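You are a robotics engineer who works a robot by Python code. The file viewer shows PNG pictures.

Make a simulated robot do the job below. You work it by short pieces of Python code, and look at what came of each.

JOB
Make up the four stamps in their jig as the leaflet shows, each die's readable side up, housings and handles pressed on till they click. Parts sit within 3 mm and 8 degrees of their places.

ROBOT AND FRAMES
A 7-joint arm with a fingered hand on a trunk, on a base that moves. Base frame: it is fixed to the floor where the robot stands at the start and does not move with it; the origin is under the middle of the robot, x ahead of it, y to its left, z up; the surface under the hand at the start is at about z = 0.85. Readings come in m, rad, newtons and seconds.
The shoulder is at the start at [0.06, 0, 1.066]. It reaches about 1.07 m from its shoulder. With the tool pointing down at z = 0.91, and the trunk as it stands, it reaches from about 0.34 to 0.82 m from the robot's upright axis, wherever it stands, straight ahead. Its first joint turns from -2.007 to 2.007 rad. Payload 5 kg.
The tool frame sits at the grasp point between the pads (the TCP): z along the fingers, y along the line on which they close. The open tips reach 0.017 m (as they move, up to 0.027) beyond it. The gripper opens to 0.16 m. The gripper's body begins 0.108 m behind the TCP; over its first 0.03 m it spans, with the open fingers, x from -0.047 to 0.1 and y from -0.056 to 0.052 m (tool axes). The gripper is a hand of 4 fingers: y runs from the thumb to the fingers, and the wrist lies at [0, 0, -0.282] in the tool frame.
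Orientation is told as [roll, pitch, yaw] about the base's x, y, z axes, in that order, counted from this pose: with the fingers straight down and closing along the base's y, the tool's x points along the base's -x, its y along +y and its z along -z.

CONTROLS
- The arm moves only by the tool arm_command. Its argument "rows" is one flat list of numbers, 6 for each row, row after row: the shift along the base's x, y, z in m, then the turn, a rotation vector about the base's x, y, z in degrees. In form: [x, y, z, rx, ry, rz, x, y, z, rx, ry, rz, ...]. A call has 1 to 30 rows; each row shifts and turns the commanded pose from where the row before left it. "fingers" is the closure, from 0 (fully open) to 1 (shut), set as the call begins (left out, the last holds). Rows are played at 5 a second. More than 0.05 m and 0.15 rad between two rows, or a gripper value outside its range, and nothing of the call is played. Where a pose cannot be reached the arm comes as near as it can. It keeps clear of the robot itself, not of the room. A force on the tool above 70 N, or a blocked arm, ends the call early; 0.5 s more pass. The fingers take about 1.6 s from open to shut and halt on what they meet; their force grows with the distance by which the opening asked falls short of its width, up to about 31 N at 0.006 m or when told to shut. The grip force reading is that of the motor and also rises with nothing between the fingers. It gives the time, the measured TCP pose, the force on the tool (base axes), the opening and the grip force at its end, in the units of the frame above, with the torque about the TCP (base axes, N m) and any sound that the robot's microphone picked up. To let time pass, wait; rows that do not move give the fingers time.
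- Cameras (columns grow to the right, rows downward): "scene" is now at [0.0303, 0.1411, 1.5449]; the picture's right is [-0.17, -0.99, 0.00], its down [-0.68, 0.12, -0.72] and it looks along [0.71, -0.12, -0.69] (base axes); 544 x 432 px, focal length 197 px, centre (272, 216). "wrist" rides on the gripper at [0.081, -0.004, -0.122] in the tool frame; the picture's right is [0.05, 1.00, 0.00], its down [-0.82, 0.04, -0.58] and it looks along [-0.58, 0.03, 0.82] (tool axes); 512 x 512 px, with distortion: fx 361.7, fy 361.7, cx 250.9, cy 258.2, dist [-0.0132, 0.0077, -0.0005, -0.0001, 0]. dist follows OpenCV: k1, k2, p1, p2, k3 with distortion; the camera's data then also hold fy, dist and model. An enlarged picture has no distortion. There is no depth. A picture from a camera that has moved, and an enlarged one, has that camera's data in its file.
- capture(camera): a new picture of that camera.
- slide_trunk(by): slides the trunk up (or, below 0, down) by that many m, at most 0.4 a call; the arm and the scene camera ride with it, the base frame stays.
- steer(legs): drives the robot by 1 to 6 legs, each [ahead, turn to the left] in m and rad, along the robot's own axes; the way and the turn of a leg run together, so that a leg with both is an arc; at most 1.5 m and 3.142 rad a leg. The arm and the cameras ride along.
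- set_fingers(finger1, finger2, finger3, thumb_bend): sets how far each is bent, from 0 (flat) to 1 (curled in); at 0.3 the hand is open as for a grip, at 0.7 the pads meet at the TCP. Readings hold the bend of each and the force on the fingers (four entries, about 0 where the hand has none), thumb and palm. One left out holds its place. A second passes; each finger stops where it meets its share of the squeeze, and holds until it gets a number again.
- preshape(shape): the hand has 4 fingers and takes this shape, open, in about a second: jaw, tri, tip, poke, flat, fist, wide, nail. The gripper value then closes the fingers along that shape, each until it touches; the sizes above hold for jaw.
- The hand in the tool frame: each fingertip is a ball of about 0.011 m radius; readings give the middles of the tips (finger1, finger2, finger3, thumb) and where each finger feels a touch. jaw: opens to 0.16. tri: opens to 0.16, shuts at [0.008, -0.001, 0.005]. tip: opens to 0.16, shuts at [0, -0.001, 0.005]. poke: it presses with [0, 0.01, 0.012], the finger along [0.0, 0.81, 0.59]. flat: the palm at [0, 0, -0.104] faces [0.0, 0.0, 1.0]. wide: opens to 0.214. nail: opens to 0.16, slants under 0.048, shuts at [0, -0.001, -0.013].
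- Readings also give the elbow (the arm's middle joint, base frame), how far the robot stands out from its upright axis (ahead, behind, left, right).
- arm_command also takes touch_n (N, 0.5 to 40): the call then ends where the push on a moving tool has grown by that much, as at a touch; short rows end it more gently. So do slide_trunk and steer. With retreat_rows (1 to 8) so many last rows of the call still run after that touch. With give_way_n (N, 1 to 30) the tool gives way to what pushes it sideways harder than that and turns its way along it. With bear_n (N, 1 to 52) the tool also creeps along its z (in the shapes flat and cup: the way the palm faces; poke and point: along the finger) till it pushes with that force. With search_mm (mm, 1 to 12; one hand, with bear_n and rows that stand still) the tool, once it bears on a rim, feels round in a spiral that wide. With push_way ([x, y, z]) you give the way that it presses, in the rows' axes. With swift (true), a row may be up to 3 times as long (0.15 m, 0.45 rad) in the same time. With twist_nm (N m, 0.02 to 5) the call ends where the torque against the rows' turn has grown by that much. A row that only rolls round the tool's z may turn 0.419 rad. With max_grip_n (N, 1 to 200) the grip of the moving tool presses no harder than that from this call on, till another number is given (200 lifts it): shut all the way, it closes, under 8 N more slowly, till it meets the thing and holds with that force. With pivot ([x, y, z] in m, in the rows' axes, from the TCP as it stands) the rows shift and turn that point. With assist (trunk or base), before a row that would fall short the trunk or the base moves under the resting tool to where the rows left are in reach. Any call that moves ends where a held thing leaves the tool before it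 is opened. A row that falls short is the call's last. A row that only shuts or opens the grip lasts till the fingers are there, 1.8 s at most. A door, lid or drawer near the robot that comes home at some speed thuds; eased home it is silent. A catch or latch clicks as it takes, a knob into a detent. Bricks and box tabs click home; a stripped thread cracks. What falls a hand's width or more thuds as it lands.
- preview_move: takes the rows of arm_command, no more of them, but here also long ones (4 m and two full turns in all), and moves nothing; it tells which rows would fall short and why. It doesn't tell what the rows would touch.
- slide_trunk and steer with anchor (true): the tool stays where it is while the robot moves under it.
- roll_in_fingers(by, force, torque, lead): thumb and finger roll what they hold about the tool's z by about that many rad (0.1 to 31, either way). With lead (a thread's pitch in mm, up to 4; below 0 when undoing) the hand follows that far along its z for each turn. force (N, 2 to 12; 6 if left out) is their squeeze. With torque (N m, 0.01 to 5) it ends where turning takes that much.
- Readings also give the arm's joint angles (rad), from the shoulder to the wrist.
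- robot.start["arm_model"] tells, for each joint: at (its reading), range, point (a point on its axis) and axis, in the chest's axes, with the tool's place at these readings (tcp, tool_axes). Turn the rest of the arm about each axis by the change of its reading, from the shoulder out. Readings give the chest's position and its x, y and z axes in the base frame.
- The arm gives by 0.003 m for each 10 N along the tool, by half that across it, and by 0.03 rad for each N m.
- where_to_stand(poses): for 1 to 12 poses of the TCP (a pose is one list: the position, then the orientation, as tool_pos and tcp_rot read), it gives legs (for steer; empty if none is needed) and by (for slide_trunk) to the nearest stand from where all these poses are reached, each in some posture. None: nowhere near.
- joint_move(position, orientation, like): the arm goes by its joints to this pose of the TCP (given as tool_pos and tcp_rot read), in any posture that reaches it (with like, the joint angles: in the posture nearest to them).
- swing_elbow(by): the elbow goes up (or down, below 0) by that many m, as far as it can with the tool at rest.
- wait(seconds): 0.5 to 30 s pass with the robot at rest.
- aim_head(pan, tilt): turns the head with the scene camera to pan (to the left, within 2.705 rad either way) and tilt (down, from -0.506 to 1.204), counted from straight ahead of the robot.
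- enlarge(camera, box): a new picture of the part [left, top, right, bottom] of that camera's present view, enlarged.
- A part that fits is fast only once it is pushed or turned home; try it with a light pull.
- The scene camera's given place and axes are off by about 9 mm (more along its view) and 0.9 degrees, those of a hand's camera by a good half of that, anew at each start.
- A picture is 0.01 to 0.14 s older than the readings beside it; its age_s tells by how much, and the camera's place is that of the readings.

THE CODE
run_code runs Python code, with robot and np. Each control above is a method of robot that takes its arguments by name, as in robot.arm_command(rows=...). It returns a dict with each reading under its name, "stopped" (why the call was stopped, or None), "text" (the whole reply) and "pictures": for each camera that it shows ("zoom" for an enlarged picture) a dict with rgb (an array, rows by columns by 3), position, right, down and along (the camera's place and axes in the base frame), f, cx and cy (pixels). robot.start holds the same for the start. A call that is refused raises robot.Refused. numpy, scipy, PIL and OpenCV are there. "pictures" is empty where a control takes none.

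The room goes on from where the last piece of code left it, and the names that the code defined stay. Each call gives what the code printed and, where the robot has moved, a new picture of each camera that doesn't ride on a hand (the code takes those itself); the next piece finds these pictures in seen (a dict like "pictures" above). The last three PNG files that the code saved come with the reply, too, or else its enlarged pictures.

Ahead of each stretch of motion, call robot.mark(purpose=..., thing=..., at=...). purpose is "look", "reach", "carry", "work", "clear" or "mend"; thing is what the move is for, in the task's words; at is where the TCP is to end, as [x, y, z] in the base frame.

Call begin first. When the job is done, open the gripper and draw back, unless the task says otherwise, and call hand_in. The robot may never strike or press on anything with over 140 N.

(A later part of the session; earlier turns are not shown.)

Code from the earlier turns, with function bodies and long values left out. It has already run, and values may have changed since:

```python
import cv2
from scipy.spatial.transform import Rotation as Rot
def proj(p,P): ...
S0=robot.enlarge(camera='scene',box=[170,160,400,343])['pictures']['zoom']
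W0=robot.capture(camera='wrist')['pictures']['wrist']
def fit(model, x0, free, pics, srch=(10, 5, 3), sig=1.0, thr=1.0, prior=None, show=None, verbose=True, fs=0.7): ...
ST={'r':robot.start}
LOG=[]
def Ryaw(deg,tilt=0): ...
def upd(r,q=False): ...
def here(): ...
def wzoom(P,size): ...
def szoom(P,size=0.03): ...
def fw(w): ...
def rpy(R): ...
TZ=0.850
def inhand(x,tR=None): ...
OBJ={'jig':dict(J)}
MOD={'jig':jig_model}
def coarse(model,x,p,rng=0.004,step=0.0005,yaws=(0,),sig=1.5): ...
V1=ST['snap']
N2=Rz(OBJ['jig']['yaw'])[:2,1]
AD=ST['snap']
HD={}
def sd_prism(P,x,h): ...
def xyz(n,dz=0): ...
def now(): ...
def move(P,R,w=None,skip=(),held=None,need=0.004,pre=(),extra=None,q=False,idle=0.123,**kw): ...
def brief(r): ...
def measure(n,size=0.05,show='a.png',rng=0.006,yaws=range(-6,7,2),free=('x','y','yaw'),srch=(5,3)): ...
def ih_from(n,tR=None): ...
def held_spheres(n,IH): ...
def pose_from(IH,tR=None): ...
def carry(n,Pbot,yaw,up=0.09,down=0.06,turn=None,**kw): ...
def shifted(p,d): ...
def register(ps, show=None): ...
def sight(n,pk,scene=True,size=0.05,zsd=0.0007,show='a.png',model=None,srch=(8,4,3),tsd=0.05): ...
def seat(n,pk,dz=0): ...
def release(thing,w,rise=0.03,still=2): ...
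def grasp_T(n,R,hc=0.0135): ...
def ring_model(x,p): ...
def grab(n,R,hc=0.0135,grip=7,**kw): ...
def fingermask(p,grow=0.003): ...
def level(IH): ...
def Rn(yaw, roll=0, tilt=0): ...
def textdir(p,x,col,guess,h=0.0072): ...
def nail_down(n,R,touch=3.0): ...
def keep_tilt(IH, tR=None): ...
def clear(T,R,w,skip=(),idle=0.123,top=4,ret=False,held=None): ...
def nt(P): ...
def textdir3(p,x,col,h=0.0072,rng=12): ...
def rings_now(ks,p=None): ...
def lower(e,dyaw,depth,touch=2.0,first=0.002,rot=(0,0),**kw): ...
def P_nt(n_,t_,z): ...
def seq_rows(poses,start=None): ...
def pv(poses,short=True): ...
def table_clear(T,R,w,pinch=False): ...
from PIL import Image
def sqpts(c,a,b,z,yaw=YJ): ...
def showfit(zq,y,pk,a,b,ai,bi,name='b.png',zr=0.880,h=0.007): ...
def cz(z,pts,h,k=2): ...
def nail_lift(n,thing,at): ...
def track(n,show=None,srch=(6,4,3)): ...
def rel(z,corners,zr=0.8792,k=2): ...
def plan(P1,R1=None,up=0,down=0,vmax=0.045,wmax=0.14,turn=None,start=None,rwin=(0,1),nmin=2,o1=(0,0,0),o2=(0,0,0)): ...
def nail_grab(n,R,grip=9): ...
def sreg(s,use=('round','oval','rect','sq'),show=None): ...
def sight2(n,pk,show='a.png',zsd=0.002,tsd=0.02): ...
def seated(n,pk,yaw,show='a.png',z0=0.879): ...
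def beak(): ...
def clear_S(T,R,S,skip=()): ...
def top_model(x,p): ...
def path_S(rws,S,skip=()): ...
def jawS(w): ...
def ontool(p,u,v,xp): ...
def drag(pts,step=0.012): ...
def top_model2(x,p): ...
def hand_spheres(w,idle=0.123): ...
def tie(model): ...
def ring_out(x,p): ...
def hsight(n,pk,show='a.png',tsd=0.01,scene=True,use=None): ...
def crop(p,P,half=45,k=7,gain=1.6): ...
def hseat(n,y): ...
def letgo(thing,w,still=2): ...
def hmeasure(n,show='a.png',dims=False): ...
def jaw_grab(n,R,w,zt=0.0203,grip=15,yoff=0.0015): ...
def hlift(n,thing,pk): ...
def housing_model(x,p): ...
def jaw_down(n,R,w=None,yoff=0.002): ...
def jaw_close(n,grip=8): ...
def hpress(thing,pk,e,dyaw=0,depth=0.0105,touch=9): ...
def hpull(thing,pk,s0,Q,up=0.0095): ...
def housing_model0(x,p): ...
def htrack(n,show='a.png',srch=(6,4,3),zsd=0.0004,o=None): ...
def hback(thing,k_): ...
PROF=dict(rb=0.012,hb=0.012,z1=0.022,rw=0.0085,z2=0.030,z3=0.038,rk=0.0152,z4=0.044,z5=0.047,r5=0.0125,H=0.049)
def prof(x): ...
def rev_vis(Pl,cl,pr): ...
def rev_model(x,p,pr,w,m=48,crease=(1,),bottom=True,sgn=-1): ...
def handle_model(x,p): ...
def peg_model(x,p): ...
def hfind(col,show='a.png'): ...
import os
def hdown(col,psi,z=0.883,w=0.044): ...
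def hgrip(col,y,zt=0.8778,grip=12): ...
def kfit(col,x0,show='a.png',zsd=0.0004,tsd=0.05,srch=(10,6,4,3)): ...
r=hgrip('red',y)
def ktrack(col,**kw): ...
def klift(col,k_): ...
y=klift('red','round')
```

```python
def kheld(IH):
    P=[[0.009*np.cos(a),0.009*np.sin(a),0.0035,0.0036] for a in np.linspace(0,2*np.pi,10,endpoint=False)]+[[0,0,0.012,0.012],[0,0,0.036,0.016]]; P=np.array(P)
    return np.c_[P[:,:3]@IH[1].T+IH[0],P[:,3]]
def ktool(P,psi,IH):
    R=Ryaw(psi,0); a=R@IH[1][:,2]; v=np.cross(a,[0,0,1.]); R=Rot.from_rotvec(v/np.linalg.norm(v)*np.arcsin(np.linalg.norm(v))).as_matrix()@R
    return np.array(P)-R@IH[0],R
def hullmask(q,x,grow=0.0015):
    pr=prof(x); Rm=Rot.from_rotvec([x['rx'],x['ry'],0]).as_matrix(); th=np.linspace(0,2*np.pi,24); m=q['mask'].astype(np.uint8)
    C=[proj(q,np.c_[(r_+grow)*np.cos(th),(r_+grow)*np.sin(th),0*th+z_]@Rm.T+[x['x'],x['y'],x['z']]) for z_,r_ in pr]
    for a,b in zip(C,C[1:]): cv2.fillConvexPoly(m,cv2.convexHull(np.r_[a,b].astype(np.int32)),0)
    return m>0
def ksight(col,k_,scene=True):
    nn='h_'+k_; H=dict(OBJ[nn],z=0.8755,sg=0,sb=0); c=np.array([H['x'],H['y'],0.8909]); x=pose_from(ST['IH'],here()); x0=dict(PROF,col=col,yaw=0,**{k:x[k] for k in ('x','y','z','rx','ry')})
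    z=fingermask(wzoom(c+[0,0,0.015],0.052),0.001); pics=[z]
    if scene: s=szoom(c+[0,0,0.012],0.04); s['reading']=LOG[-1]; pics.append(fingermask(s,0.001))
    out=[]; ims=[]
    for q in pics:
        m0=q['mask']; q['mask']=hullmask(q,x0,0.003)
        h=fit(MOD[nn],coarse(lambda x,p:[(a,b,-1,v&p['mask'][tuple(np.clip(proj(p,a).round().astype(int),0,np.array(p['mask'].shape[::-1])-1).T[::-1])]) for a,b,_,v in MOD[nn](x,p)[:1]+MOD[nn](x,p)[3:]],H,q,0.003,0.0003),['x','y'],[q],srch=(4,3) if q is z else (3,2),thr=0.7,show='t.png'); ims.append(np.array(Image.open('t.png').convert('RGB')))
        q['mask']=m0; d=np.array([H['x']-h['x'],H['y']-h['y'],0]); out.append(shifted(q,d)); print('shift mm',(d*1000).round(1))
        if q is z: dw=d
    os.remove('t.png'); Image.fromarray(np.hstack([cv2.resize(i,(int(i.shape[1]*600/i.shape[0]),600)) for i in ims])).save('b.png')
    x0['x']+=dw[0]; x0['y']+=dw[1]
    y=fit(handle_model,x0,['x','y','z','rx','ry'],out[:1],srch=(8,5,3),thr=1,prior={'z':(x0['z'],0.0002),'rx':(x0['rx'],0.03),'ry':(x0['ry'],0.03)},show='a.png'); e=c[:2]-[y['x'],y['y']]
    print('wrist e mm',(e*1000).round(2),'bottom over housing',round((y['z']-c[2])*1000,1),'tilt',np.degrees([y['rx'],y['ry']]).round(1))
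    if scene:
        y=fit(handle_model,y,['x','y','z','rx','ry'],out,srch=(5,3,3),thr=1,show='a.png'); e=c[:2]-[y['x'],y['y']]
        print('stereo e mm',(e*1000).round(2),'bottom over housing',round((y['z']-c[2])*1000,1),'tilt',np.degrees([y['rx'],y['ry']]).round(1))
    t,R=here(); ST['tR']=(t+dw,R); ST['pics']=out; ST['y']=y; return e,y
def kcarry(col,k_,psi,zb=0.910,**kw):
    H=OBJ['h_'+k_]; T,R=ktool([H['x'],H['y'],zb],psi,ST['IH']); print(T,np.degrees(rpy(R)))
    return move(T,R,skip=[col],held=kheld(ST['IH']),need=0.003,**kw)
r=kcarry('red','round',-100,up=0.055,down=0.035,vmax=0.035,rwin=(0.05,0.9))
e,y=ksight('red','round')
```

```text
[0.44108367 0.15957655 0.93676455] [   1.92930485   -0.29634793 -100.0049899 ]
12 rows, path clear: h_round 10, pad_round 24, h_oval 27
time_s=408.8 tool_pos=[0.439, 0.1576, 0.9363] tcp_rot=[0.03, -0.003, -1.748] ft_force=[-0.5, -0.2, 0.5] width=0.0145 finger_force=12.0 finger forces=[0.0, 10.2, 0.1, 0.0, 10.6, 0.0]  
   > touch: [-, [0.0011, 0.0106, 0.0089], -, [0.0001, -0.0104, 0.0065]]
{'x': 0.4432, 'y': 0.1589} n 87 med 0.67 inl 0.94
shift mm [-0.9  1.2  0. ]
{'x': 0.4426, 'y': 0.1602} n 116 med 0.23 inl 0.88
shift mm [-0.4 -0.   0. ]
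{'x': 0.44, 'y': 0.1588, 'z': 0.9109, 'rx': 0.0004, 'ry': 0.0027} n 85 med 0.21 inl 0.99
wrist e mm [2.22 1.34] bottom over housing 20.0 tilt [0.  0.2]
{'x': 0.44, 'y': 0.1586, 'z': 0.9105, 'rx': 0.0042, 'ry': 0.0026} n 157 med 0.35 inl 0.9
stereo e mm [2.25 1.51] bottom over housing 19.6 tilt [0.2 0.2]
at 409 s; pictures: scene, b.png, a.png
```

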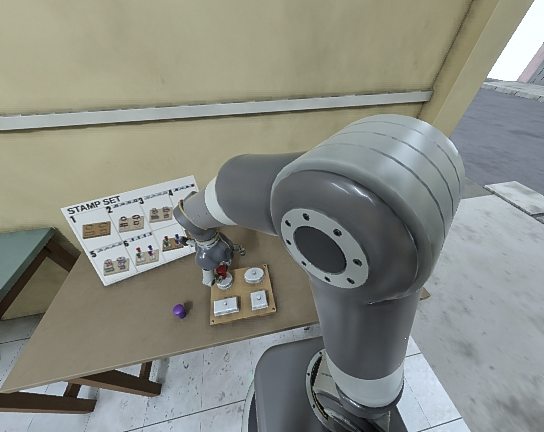

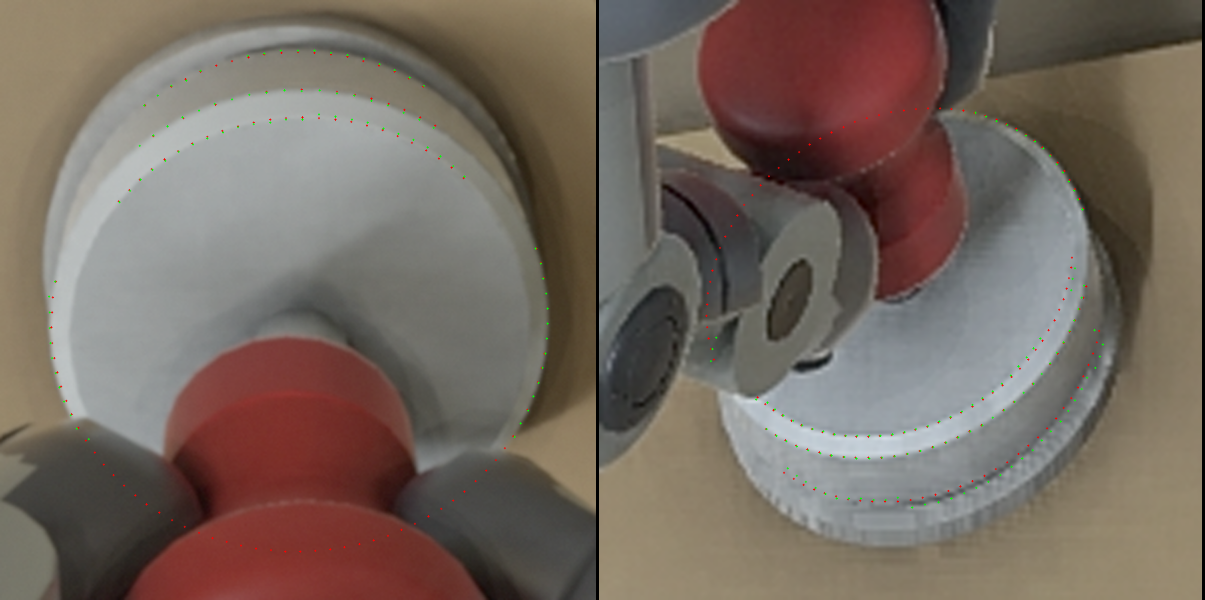

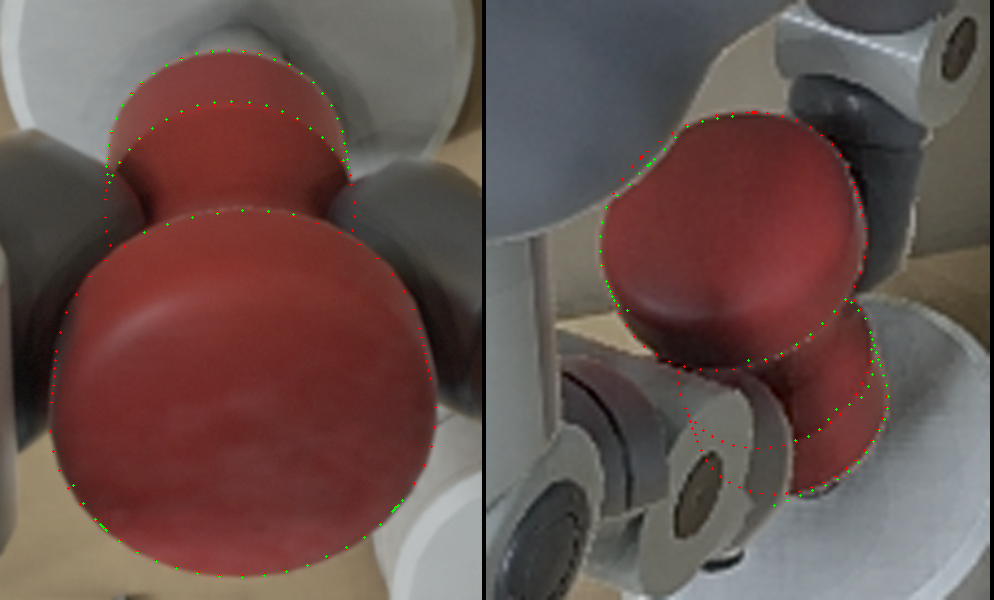

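```python
def klower(col,k_,e,y,over=0.014):
    ST['IH']=inhand(y,ST['tR']); d=y['z']-0.8909-over; rv=-np.degrees([y['rx'],y['ry'],0])
    if np.linalg.norm(rv)<0.6: rv*=0
    piv=np.array([y['x'],y['y'],y['z']])-ST['tR'][0]; e=np.r_[e,0]-np.cross(np.radians(rv),piv)
    rows=[e[0],e[1],-d*0.4,*rv, 0,0,-d*0.35,0,0,0, 0,0,-d*0.25,0,0,0]
    r=upd(robot.arm_command(rows=[float(a) for a in rows],touch_n=3.5)); return ksight(col,k_)
e,y=klower('red','round',e,y)
```

```text
in hand [ 0.7  0.3 27.5] rot [  0.8   1.8 100.1]
time_s=409.8 tool_pos=[0.4412, 0.1609, 0.9317] tcp_rot=[0.03, -0.003, -1.746] ft_force=[-0.4, -0.6, 0.1] width=0.0145 finger_force=12.6 finger forces=[0.1, 10.3, 0.0, 0.1, 10.7, 0.1]  
   > touch: [-, [0.001, 0.0113, 0.0086], -, [0.0001, -0.0103, 0.0068]]
{'x': 0.4432, 'y': 0.1599} n 85 med 0.42 inl 0.91
shift mm [-1.   0.2  0. ]
{'x': 0.4426, 'y': 0.1603} n 115 med 0.21 inl 0.89
shift mm [-0.4 -0.1  0. ]
{'x': 0.4418, 'y': 0.161, 'z': 0.9039, 'rx': 0.0031, 'ry': 0.0053} n 84 med 0.22 inl 0.98
wrist e mm [ 0.46 -0.83] bottom over housing 13.0 tilt [0.2 0.3]
{'x': 0.4417, 'y': 0.1609, 'z': 0.9038, 'rx': 0.0037, 'ry': 0.0057} n 153 med 0.28 inl 0.92
stereo e mm [ 0.48 -0.77] bottom over housing 12.9 tilt [0.2 0.3]
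at 410 s; pictures: scene, b.png, a.png
```

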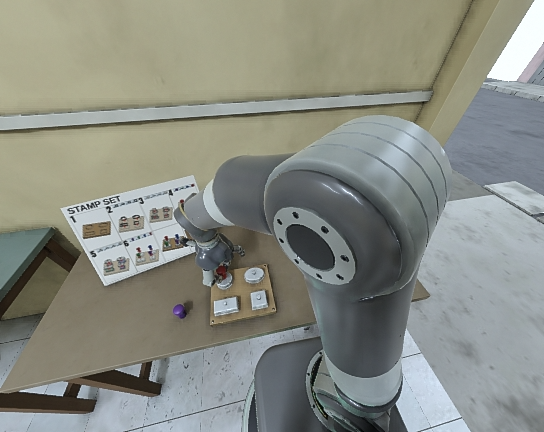

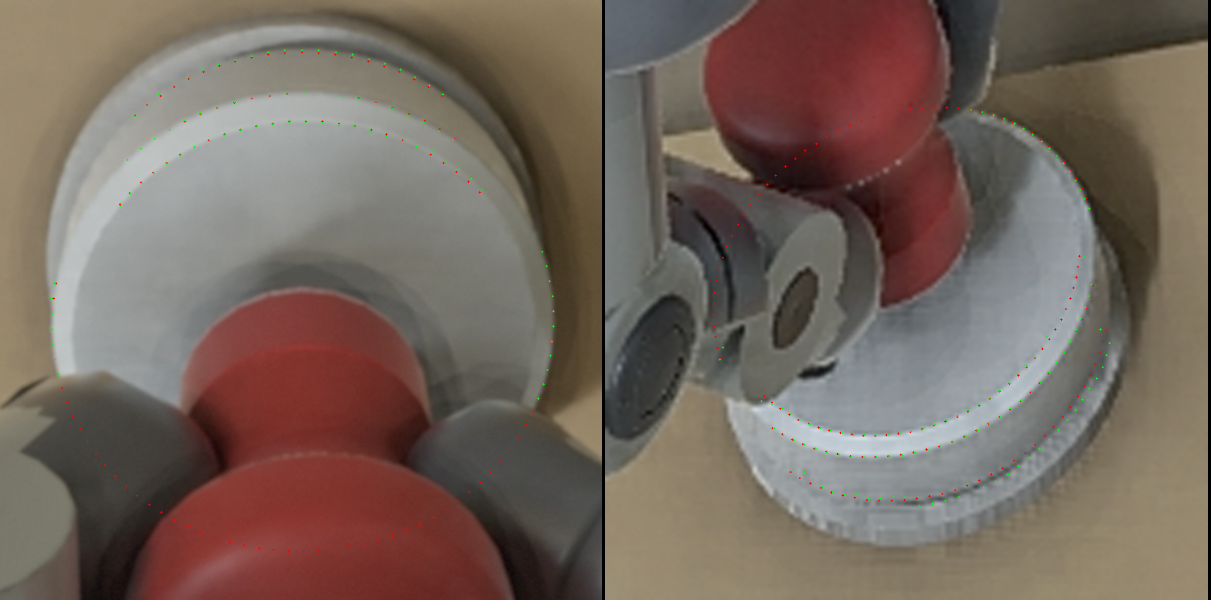

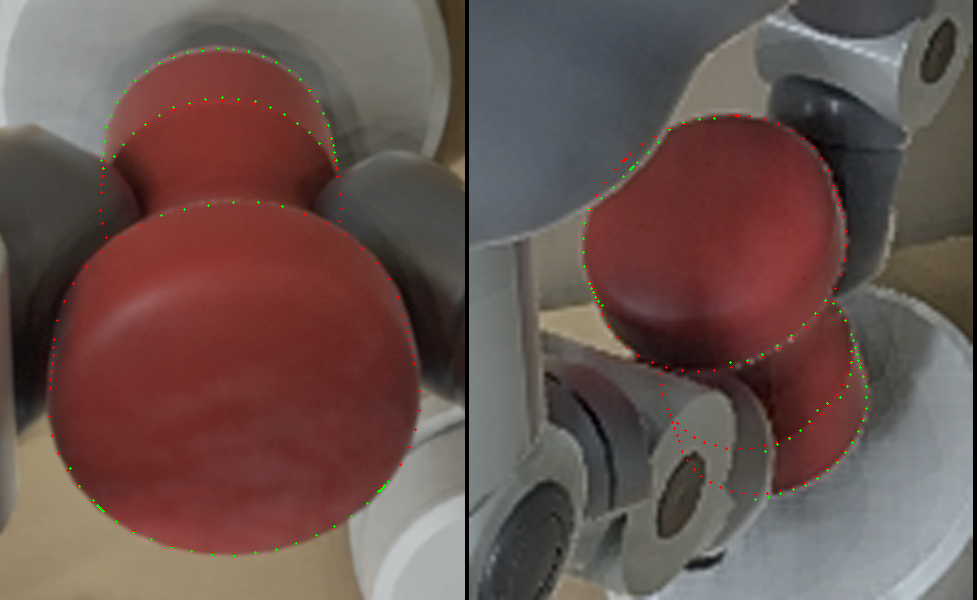

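```python
def kpress(col,k_,e,y,touch=9,extra=0.004):
    ST['IH']=inhand(y,ST['tR']); H=OBJ['h_'+k_]; d=y['z']-0.8909+extra
    robot.mark(purpose='work',thing=col+' handle, pressing it on its peg',at=[float(H['x']),float(H['y']),0.918])
    k=int(np.ceil((d-0.0005)/0.002)); rows=[e[0],e[1],-0.0005,0,0,0]+[0,0,-(d-0.0005)/k,0,0,0]*k
    r=upd(robot.arm_command(rows=[float(a) for a in rows],touch_n=touch)); print(r['fingertips']); return r
r=kpress('red','round',e,y)
e,y=ksight('red','round')
```

```text
in hand [ 0.7  0.2 27.2] rot [ 0.8  2.  99.9]
time_s=412.1 tool_pos=[0.4417, 0.1588, 0.9174] tcp_rot=[0.032, -0.002, -1.744] ft_force=[-1.1, -0.1, 8.4] width=0.0142 finger_force=12.4 finger forces=[0.0, 13.0, 0.1, 0.0, 14.1, 0.0]  
   > touch: [-, [0.0016, 0.0109, 0.0092], -, [0.0, -0.0103, 0.0069]]
   > heard: snap
[[0.031, 0.0938, 0.004], [0.0, 0.0178, 0.0059], [-0.0303, 0.0949, 0.0037], [0.0001, -0.0182, 0.003]]
{'x': 0.4438, 'y': 0.1595} n 81 med 0.42 inl 0.93
shift mm [-1.6  0.7  0. ]
{'x': 0.4426, 'y': 0.1602} n 105 med 0.23 inl 0.93
shift mm [-0.4 -0.   0. ]
{'x': 0.4422, 'y': 0.1604, 'z': 0.8915, 'rx': 0.0053, 'ry': 0.0032} n 85 med 0.37 inl 0.93
wrist e mm [ 0.06 -0.26] bottom over housing 0.6 tilt [0.3 0.2]
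{'x': 0.4421, 'y': 0.1603, 'z': 0.8914, 'rx': 0.0067, 'ry': 0.0038} n 139 med 0.33 inl 0.88
stereo e mm [ 0.09 -0.17] bottom over housing 0.5 tilt [0.4 0.2]
at 412 s; pictures: scene, b.png, a.png
```

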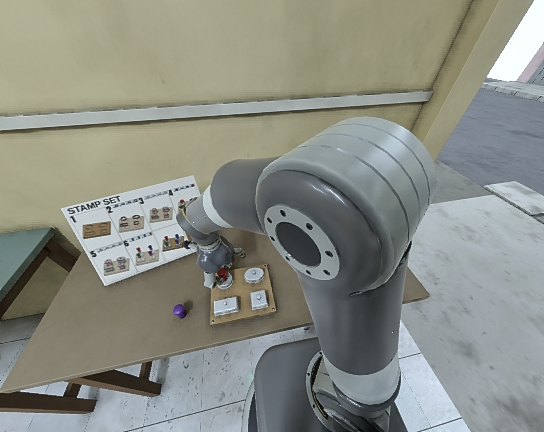

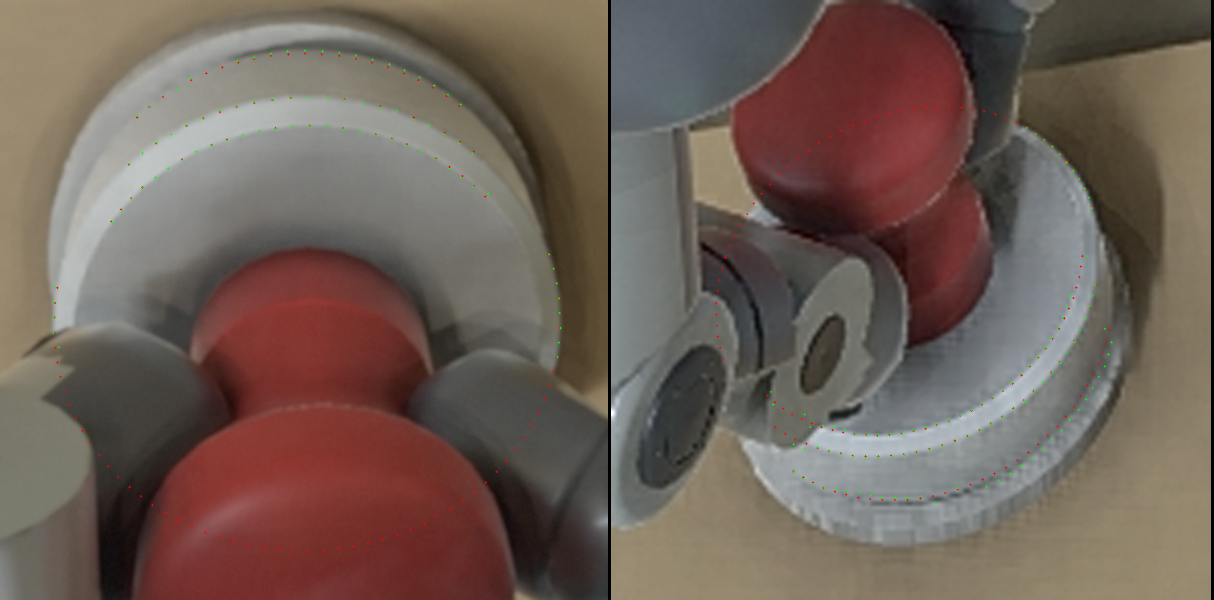

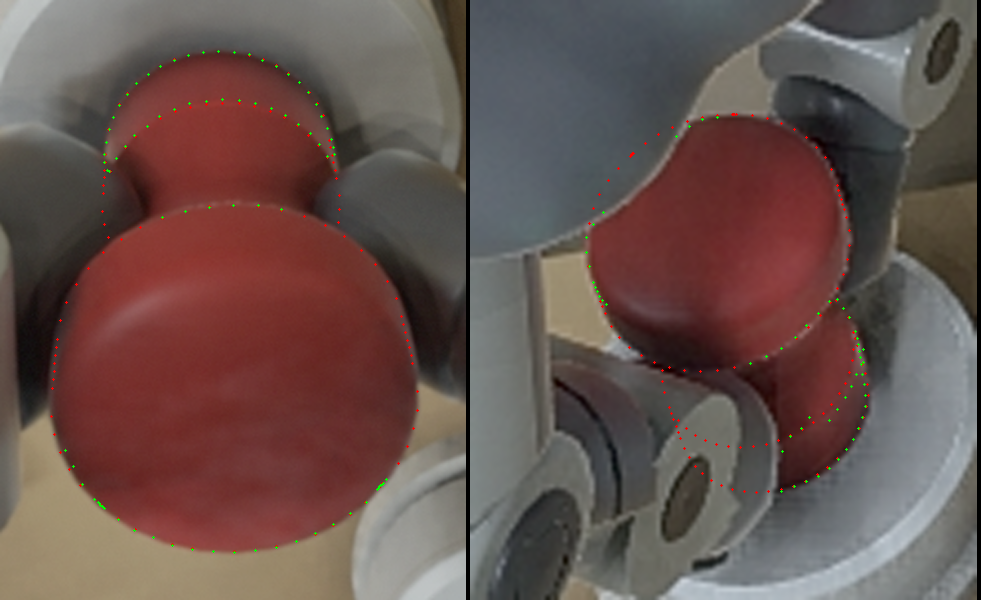

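```python
def kpull(col,k_,up=0.0063):
    H=OBJ['h_'+k_]; c=np.array([H['x'],H['y'],0.885]); s0=szoom(c,0.04); z0=wzoom(c+[0,0,0.01],0.055)
    robot.mark(purpose='work',thing=col+' handle, light pull to check the snap',at=[float(H['x']),float(H['y']),0.922])
    r=upd(robot.arm_command(rows=[0,0,up/3,0,0,0]*3))
    s=szoom(c,0.04); z=wzoom(c+[0,0,0.01],0.055); f=lambda p:(255*(p['rgb']/255.)**0.7).astype(np.uint8)
    half=int(0.042*s['f']/np.linalg.norm(s['position']-c)); g=lambda p:cv2.resize(f(p)[int(proj(p,c)[1])-half:int(proj(p,c)[1])+half,int(proj(p,c)[0])-half:int(proj(p,c)[0])+half],(600,600),interpolation=cv2.INTER_CUBIC)
    Image.fromarray(np.vstack([np.hstack([g(s0),g(s)]),np.hstack([cv2.resize(f(z0),(600,600)),cv2.resize(f(z),(600,600))])])).save('c.png')
    e,y=ksight(col,k_); return e,y
e,y=kpull('red','round')
```

```text
time_s=413.2 tool_pos=[0.4429, 0.1599, 0.9191] tcp_rot=[0.031, -0.003, -1.745] ft_force=[0.1, -0.8, -0.8] width=0.0141 finger_force=12.2 finger forces=[0.2, 10.0, 0.0, 0.0, 10.8, 0.0]  
   > touch: [-, [0.001, 0.0106, 0.0074], -, [0.0002, -0.0093, 0.0066]]
{'x': 0.4445, 'y': 0.1585} n 84 med 0.54 inl 0.87
shift mm [-2.3  1.6  0. ]
{'x': 0.4382, 'y': 0.1573} n 108 med 0.84 inl 0.93
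shift mm [4.1 2.8 0. ]
{'x': 0.4422, 'y': 0.1611, 'z': 0.8936, 'rx': 0.0026, 'ry': 0.019} n 84 med 0.34 inl 0.88
wrist e mm [ 0.04 -0.94] bottom over housing 2.7 tilt [0.1 1.1]
{'x': 0.4422, 'y': 0.1611, 'z': 0.8937, 'rx': 0.0011, 'ry': 0.0192} n 119 med 0.43 inl 0.8
stereo e mm [ 0.02 -0.98] bottom over housing 2.8 tilt [0.1 1.1]
at 413 s; pictures: scene, c.png, b.png, a.png
```

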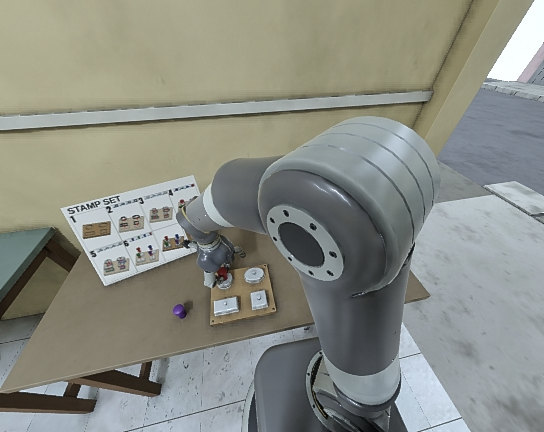

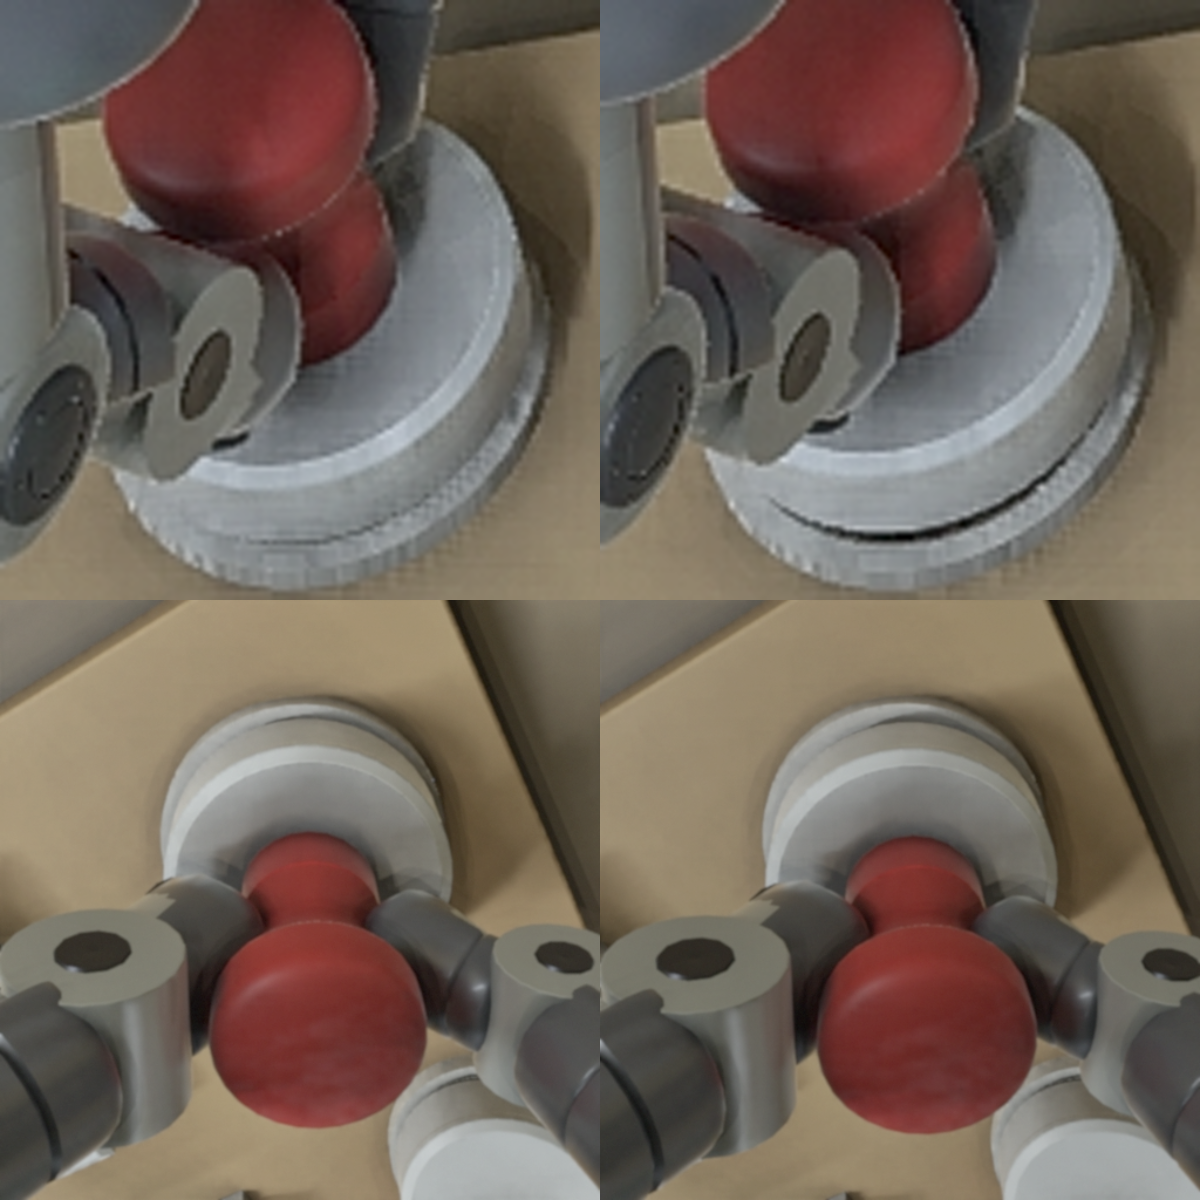

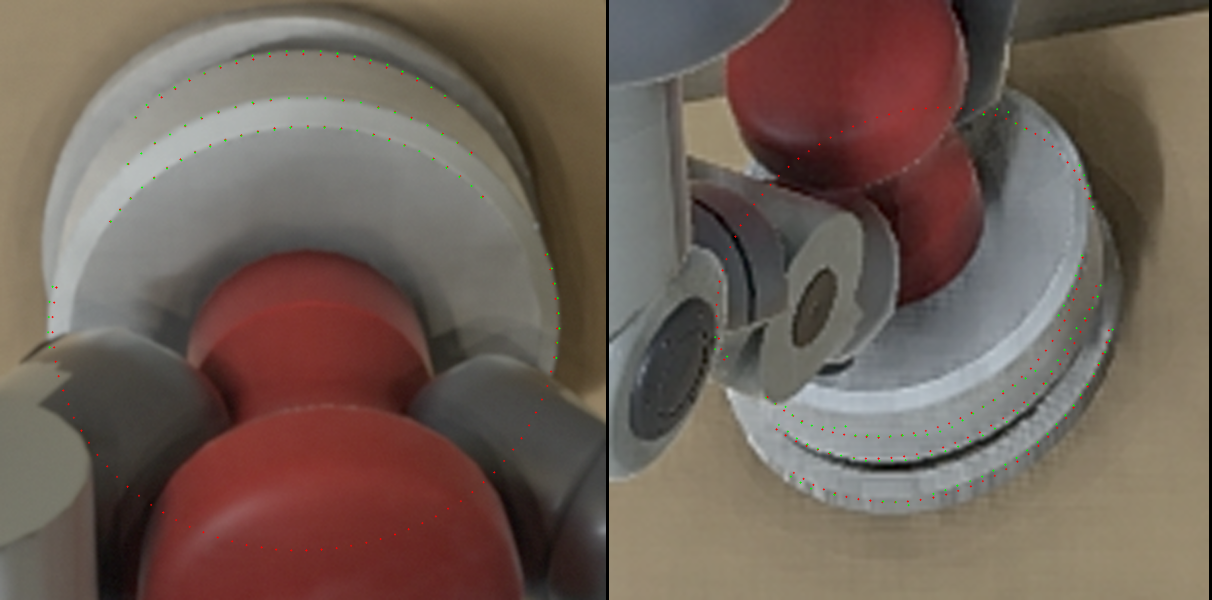

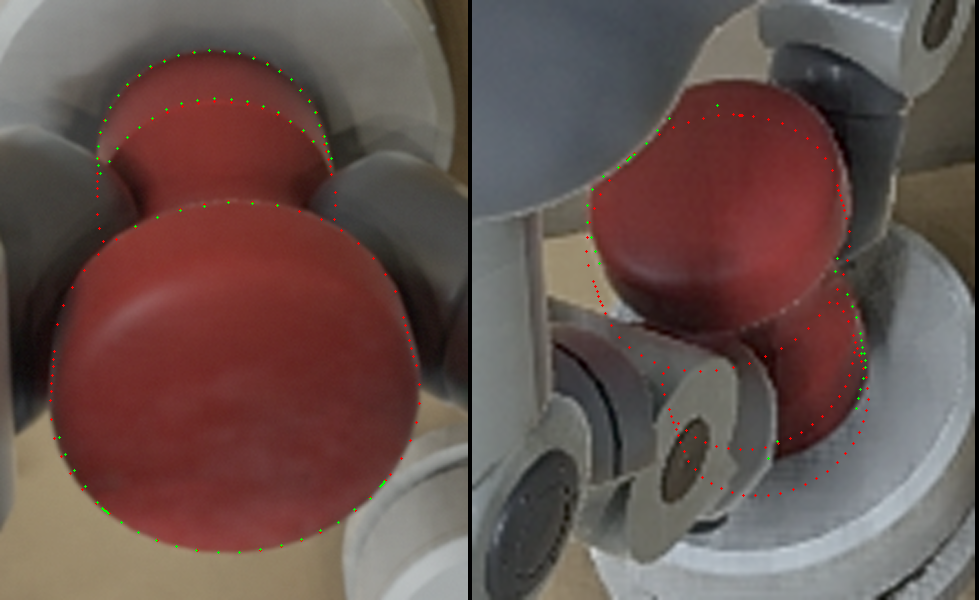

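```python
def kback(col,k_,d=0.0052):
    H=OBJ['h_'+k_]; robot.mark(purpose='work',thing=col+' handle, setting the stamp back in its rim',at=[float(H['x']),float(H['y']),0.918])
    r=upd(robot.arm_command(rows=[0,0,-d/3,0,0,0]*3,touch_n=3.5)); return ksight(col,k_)
e,y=kback('red','round')
```

```text
time_s=414.5 tool_pos=[0.4416, 0.1584, 0.9172] tcp_rot=[0.031, -0.003, -1.745] ft_force=[-0.8, -0.9, 1.2] width=0.0141 finger_force=12.1 finger forces=[0.0, 10.6, 0.1, 0.0, 11.5, 0.1] STOP: stopped in row 3: the force on the tool changed by as much as was aske
   > touch: [-, [0.0009, 0.0115, 0.0077], -, [-0.0001, -0.0103, 0.0062]]
{'x': 0.4435, 'y': 0.1593} n 80 med 0.42 inl 0.89
shift mm [-1.3  0.9  0. ]
{'x': 0.4426, 'y': 0.1601} n 107 med 0.23 inl 0.91
shift mm [-0.4  0.1  0. ]
{'x': 0.4422, 'y': 0.1604, 'z': 0.8916, 'rx': 0.0056, 'ry': 0.003} n 83 med 0.28 inl 0.93
wrist e mm [ 0.04 -0.29] bottom over housing 0.7 tilt [0.3 0.2]
{'x': 0.4421, 'y': 0.1603, 'z': 0.8914, 'rx': 0.0076, 'ry': 0.0038} n 142 med 0.34 inl 0.85
stereo e mm [ 0.08 -0.18] bottom over housing 0.5 tilt [0.4 0.2]
at 414 s; pictures: scene, b.png, a.png
```

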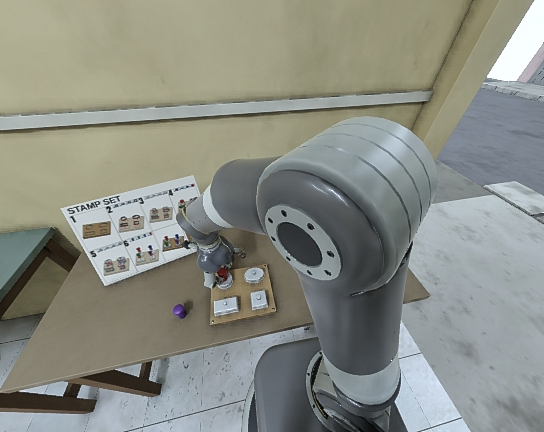

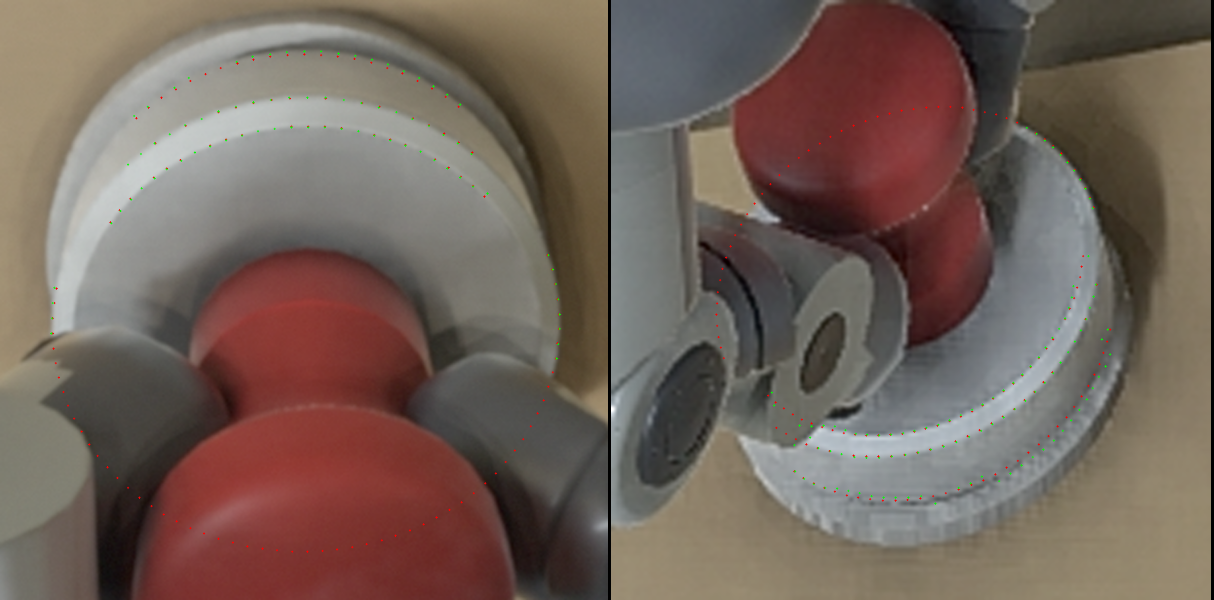

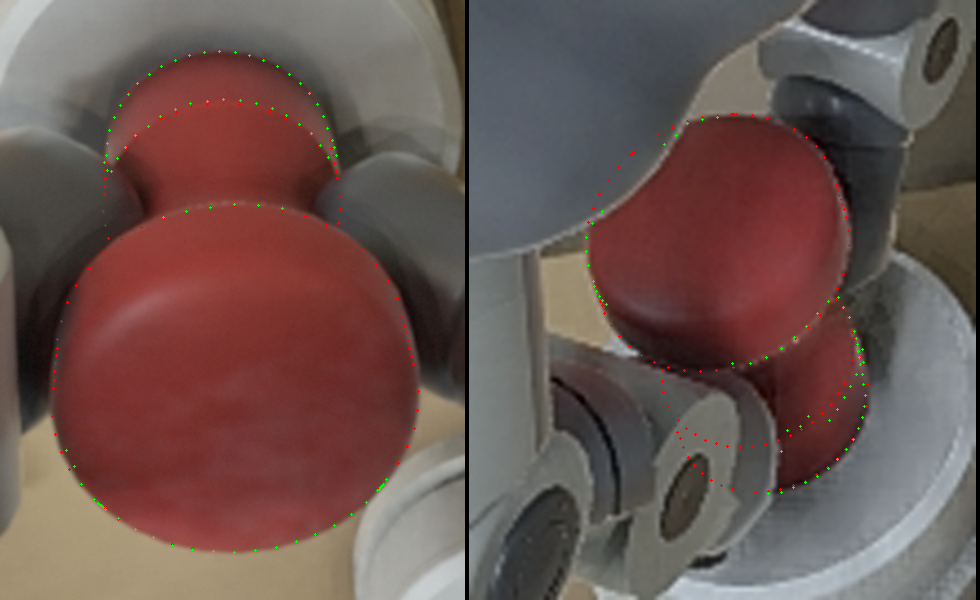

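```python
HD['red']=np.array([OBJ['h_round']['x'],OBJ['h_round']['y'],0.9405])
ims=[]
for col in ('green','blue'):
    x0=dict(PROF,x=HD[col][0],y=HD[col][1],z=TZ,yaw=0,col=col)
    y=fit(handle_model,x0,['x','y'],[V1,AD,S0] if col=='green' else [V1,AD,W0],srch=(6,4,2),thr=1,show='a.png' if col=='green' else 'b.png'); ST['k'+col]=y
    print(col,np.array([y['x'],y['y']])-HD[col][:2])
```

```text
{'x': 0.7421, 'y': -0.3884} n 397 med 0.67 inl 1.0
green [-0.00157658  0.00074048]
{'x': 0.7409, 'y': -0.0355} n 302 med 0.46 inl 0.98
blue [ 0.00062061 -0.00070563]
at 414 s; pictures: a.png, b.png
```

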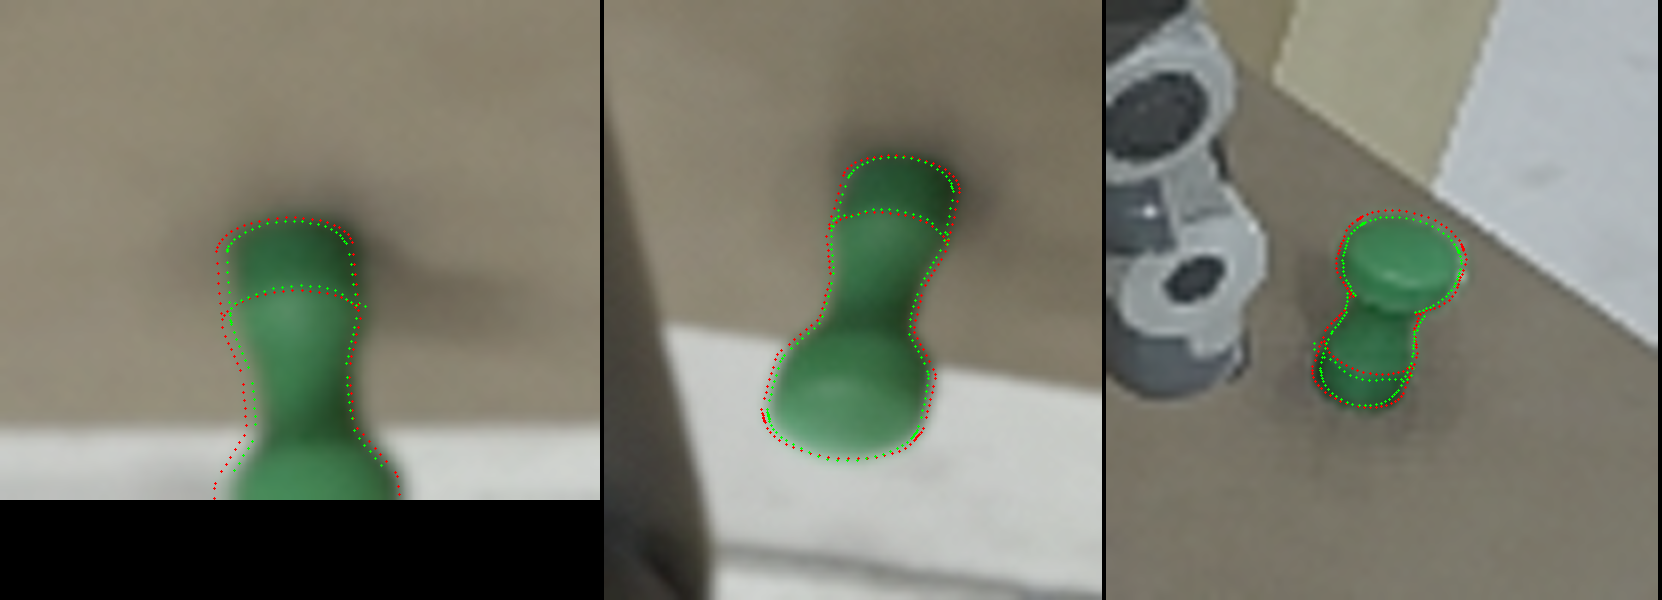

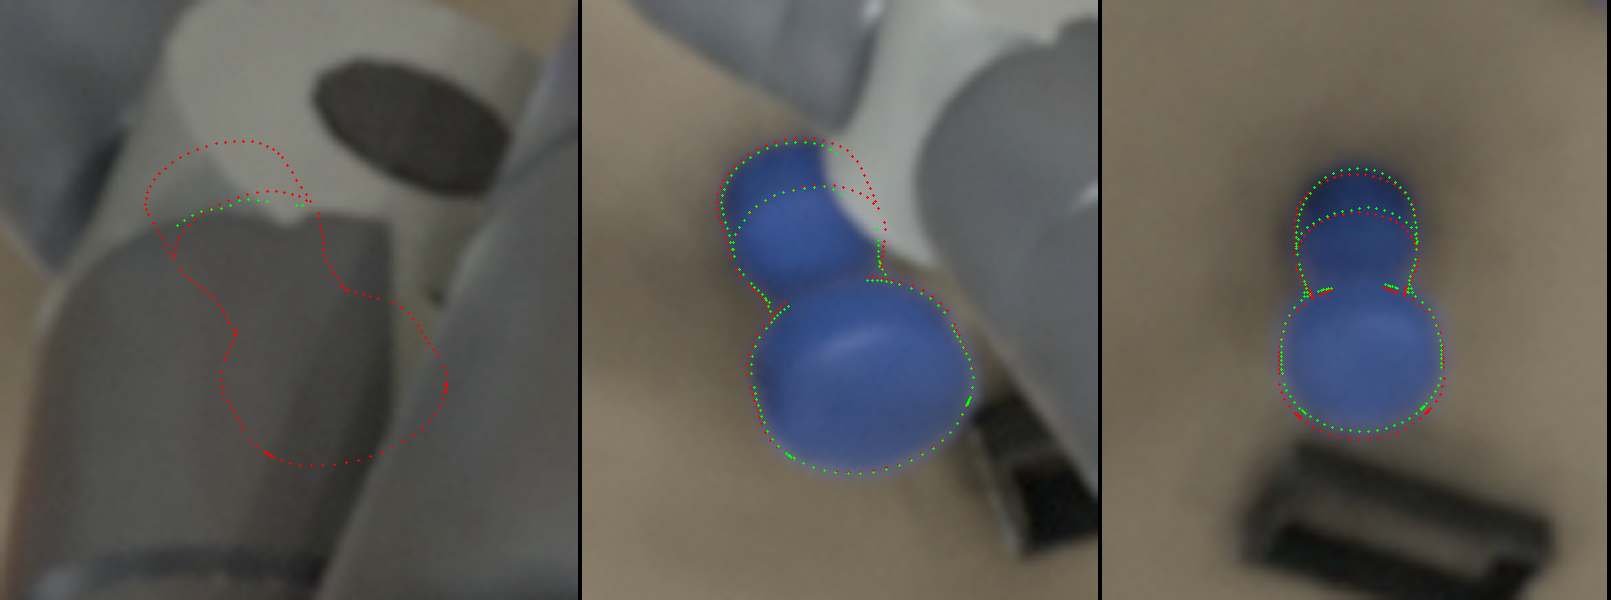

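```python
HD['green'][:2]=[0.7428,-0.3888]; HD['blue'][:2]=[0.7407,-0.0352]
letgo('red handle',0.052)
def kreach(col,psi,z=0.886,**kw):
    R=Ryaw(psi,0); T=np.r_[HD[col][:2],z]+R@[0,0.0012,0]
    robot.mark(purpose='reach',thing=col+' handle',at=[float(T[0]),float(T[1]),0.8775])
    return move(T,R,need=0.003,**kw)
r=kreach('green',-128,pre=[0,0,0.01,0,0,0, 0,0,0.022,0,0,0],up=0.075,down=0.15,rwin=(0.15,0.8),vmax=0.045)
y=hfind('green'); print(r['fingertips']); ih=inhand(dict(y,yaw=0))
```

```text
time_s=416.4 tool_pos=[0.4418, 0.1585, 0.9168] tcp_rot=[0.031, -0.003, -1.745] ft_force=[-0.7, 0.8, 0.3] width=0.0509 finger_force=0.1 finger forces=[0.0, 0.0, 0.0, 0.0, 0.0, 0.0]  
   > mean force: [-0.1, -0.14, 0.56]
19 rows, path clear: handle green 3, handle red 8, h_round 16
Traceback (most recent call last):
  File "code223", line 7, in <module>
    r=kreach('green',-128,pre=[0,0,0.01,0,0,0, 0,0,0.022,0,0,0],up=0.075,down=0.15,rwin=(0.15,0.8),vmax=0.045)
  File "code223", line 6, in kreach
    return move(T,R,need=0.003,**kw)
  File "code37", line 35, in move
    if c<need: raise RuntimeError('too close')
               ^^^^^^^^^^^^^^^^^^^^^^^^^^^^^^^
RuntimeError: too close
at 416 s; pictures: scene
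```

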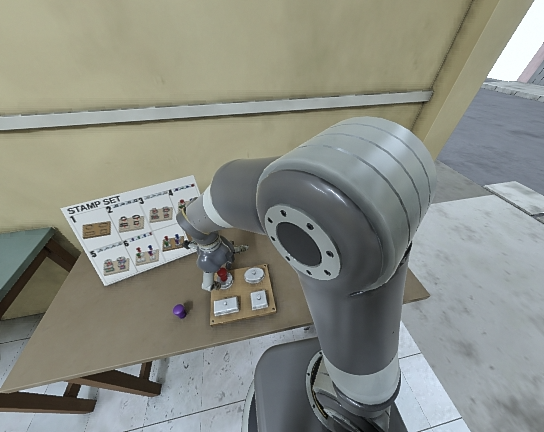

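```python
r=kreach('green',-128,w=0.058,pre=[0,0,0.01,0,0,0, 0,0,0.022,0,0,0],up=0.04,down=0.17,o2=(0.012,-0.022,0),rwin=(0.15,0.8),vmax=0.045)
y=hfind('green'); print(r['fingertips']); ih=inhand(dict(y,yaw=0))
```

```text
19 rows, path clear: handle red 9, handle green 10, h_round 18
time_s=420.7 tool_pos=[0.7426, -0.3895, 0.8875] tcp_rot=[0.005, 0.002, -2.232] ft_force=[-0.6, 0.6, -0.7] width=0.057 finger_force=0.0 finger forces=[0.1, 0.1, 0.0, 0.0, 0.1, 0.0]  
{'x': 0.7429, 'y': -0.3896, 'z': 0.8499} n 122 med 0.31 inl 1.0
moved mm [ 0.1 -0.8] read-cam [-0.5  1.3  0.9]
[[0.0295, 0.1233, -0.013], [0.0, 0.0398, 0.0069], [-0.0292, 0.1228, -0.0126], [-0.0003, -0.041, 0.0039]]
in hand [ 0.8 -1.1 36.7] rot [  0.3   0.3 127.9]
at 421 s; pictures: scene, a.png
```

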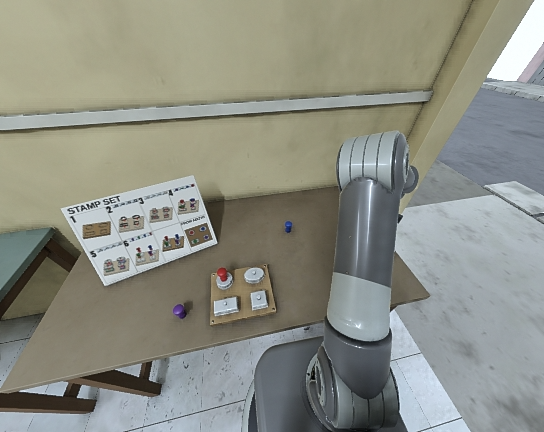

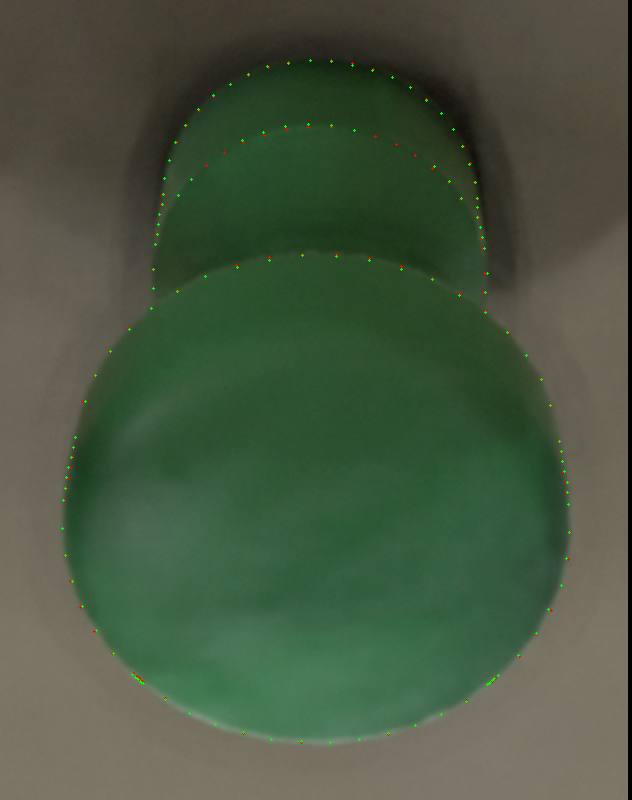

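```python
def kpick(col,k_,y):
    r=hgrip(col,y,zt=0.8775)
    y=kfit(col,dict(x=HD[col][0],y=HD[col][1],z=TZ),show='b.png'); ST['IH']=inhand(y)
    tl=np.degrees(np.hypot(y['rx'],y['ry']))
    if r['finger_force']<8 or tl>5 or abs(ST['IH'][0][0])>0.003: print('check!'); return y
    return klift(col,k_)
y=kpick('green','rect',y)
```

```text
time_s=421.7 tool_pos=[0.7445, -0.3885, 0.8772] tcp_rot=[0.008, -0.001, -2.232] ft_force=[-0.5, -0.7, 0.1] width=0.0308 finger_force=0.0 finger forces=[0.0, 0.0, 0.1, 0.1, 0.0, 0.1]  
[[0.0299, 0.1206, -0.0112], [-0.0002, 0.0211, 0.004], [-0.03, 0.1178, -0.0095], [-0.0002, -0.0263, 0.0031]]
time_s=423.2 tool_pos=[0.7444, -0.3886, 0.8771] tcp_rot=[0.008, -0.001, -2.234] ft_force=[0.3, -0.3, -0.4] width=0.0172 finger_force=11.5 finger forces=[0.1, 9.3, 0.1, 0.0, 9.2, 0.0]  
   > mean force: [0.14, -0.23, 0.22]
   > touch: [-, [-0.0017, 0.009, 0.0054], -, [-0.0005, -0.0113, 0.0039]]
[[0.0305, 0.1087, -0.0045], [-0.0006, 0.0164, 0.0057], [-0.0302, 0.1093, -0.0036], [-0.0002, -0.021, 0.0032]]
{'x': 0.7435, 'y': -0.3909, 'z': 0.8503, 'rx': 0.0202, 'ry': 0.0289} n 82 med 0.29 inl 0.99
in hand [-0.8 -1.9 27.1] rot [  1.5   2.  127.9]
time_s=424.3 tool_pos=[0.7435, -0.3897, 0.8996] tcp_rot=[0.008, -0.001, -2.234] ft_force=[0.5, -0.1, 0.2] width=0.0174 finger_force=11.8 finger forces=[0.1, 9.2, 0.0, 0.0, 9.4, 0.0]  
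   > touch: [-, [-0.0013, 0.0092, 0.0059], -, [-0.0009, -0.0108, 0.0036]]
[[0.0291, 0.0955, 0.0048], [-0.0006, 0.0164, 0.0057], [-0.03, 0.0948, 0.0043], [-0.0002, -0.021, 0.0032]]
{'x': 0.7424, 'y': -0.3896, 'z': 0.873, 'rx': 0.0219, 'ry': 0.0303} n 81 med 0.25 inl 1.0
in hand [-0.7 -1.9 27.1] rot [  1.6   2.  128. ]
at 424 s; pictures: scene, b.png, a.png
```

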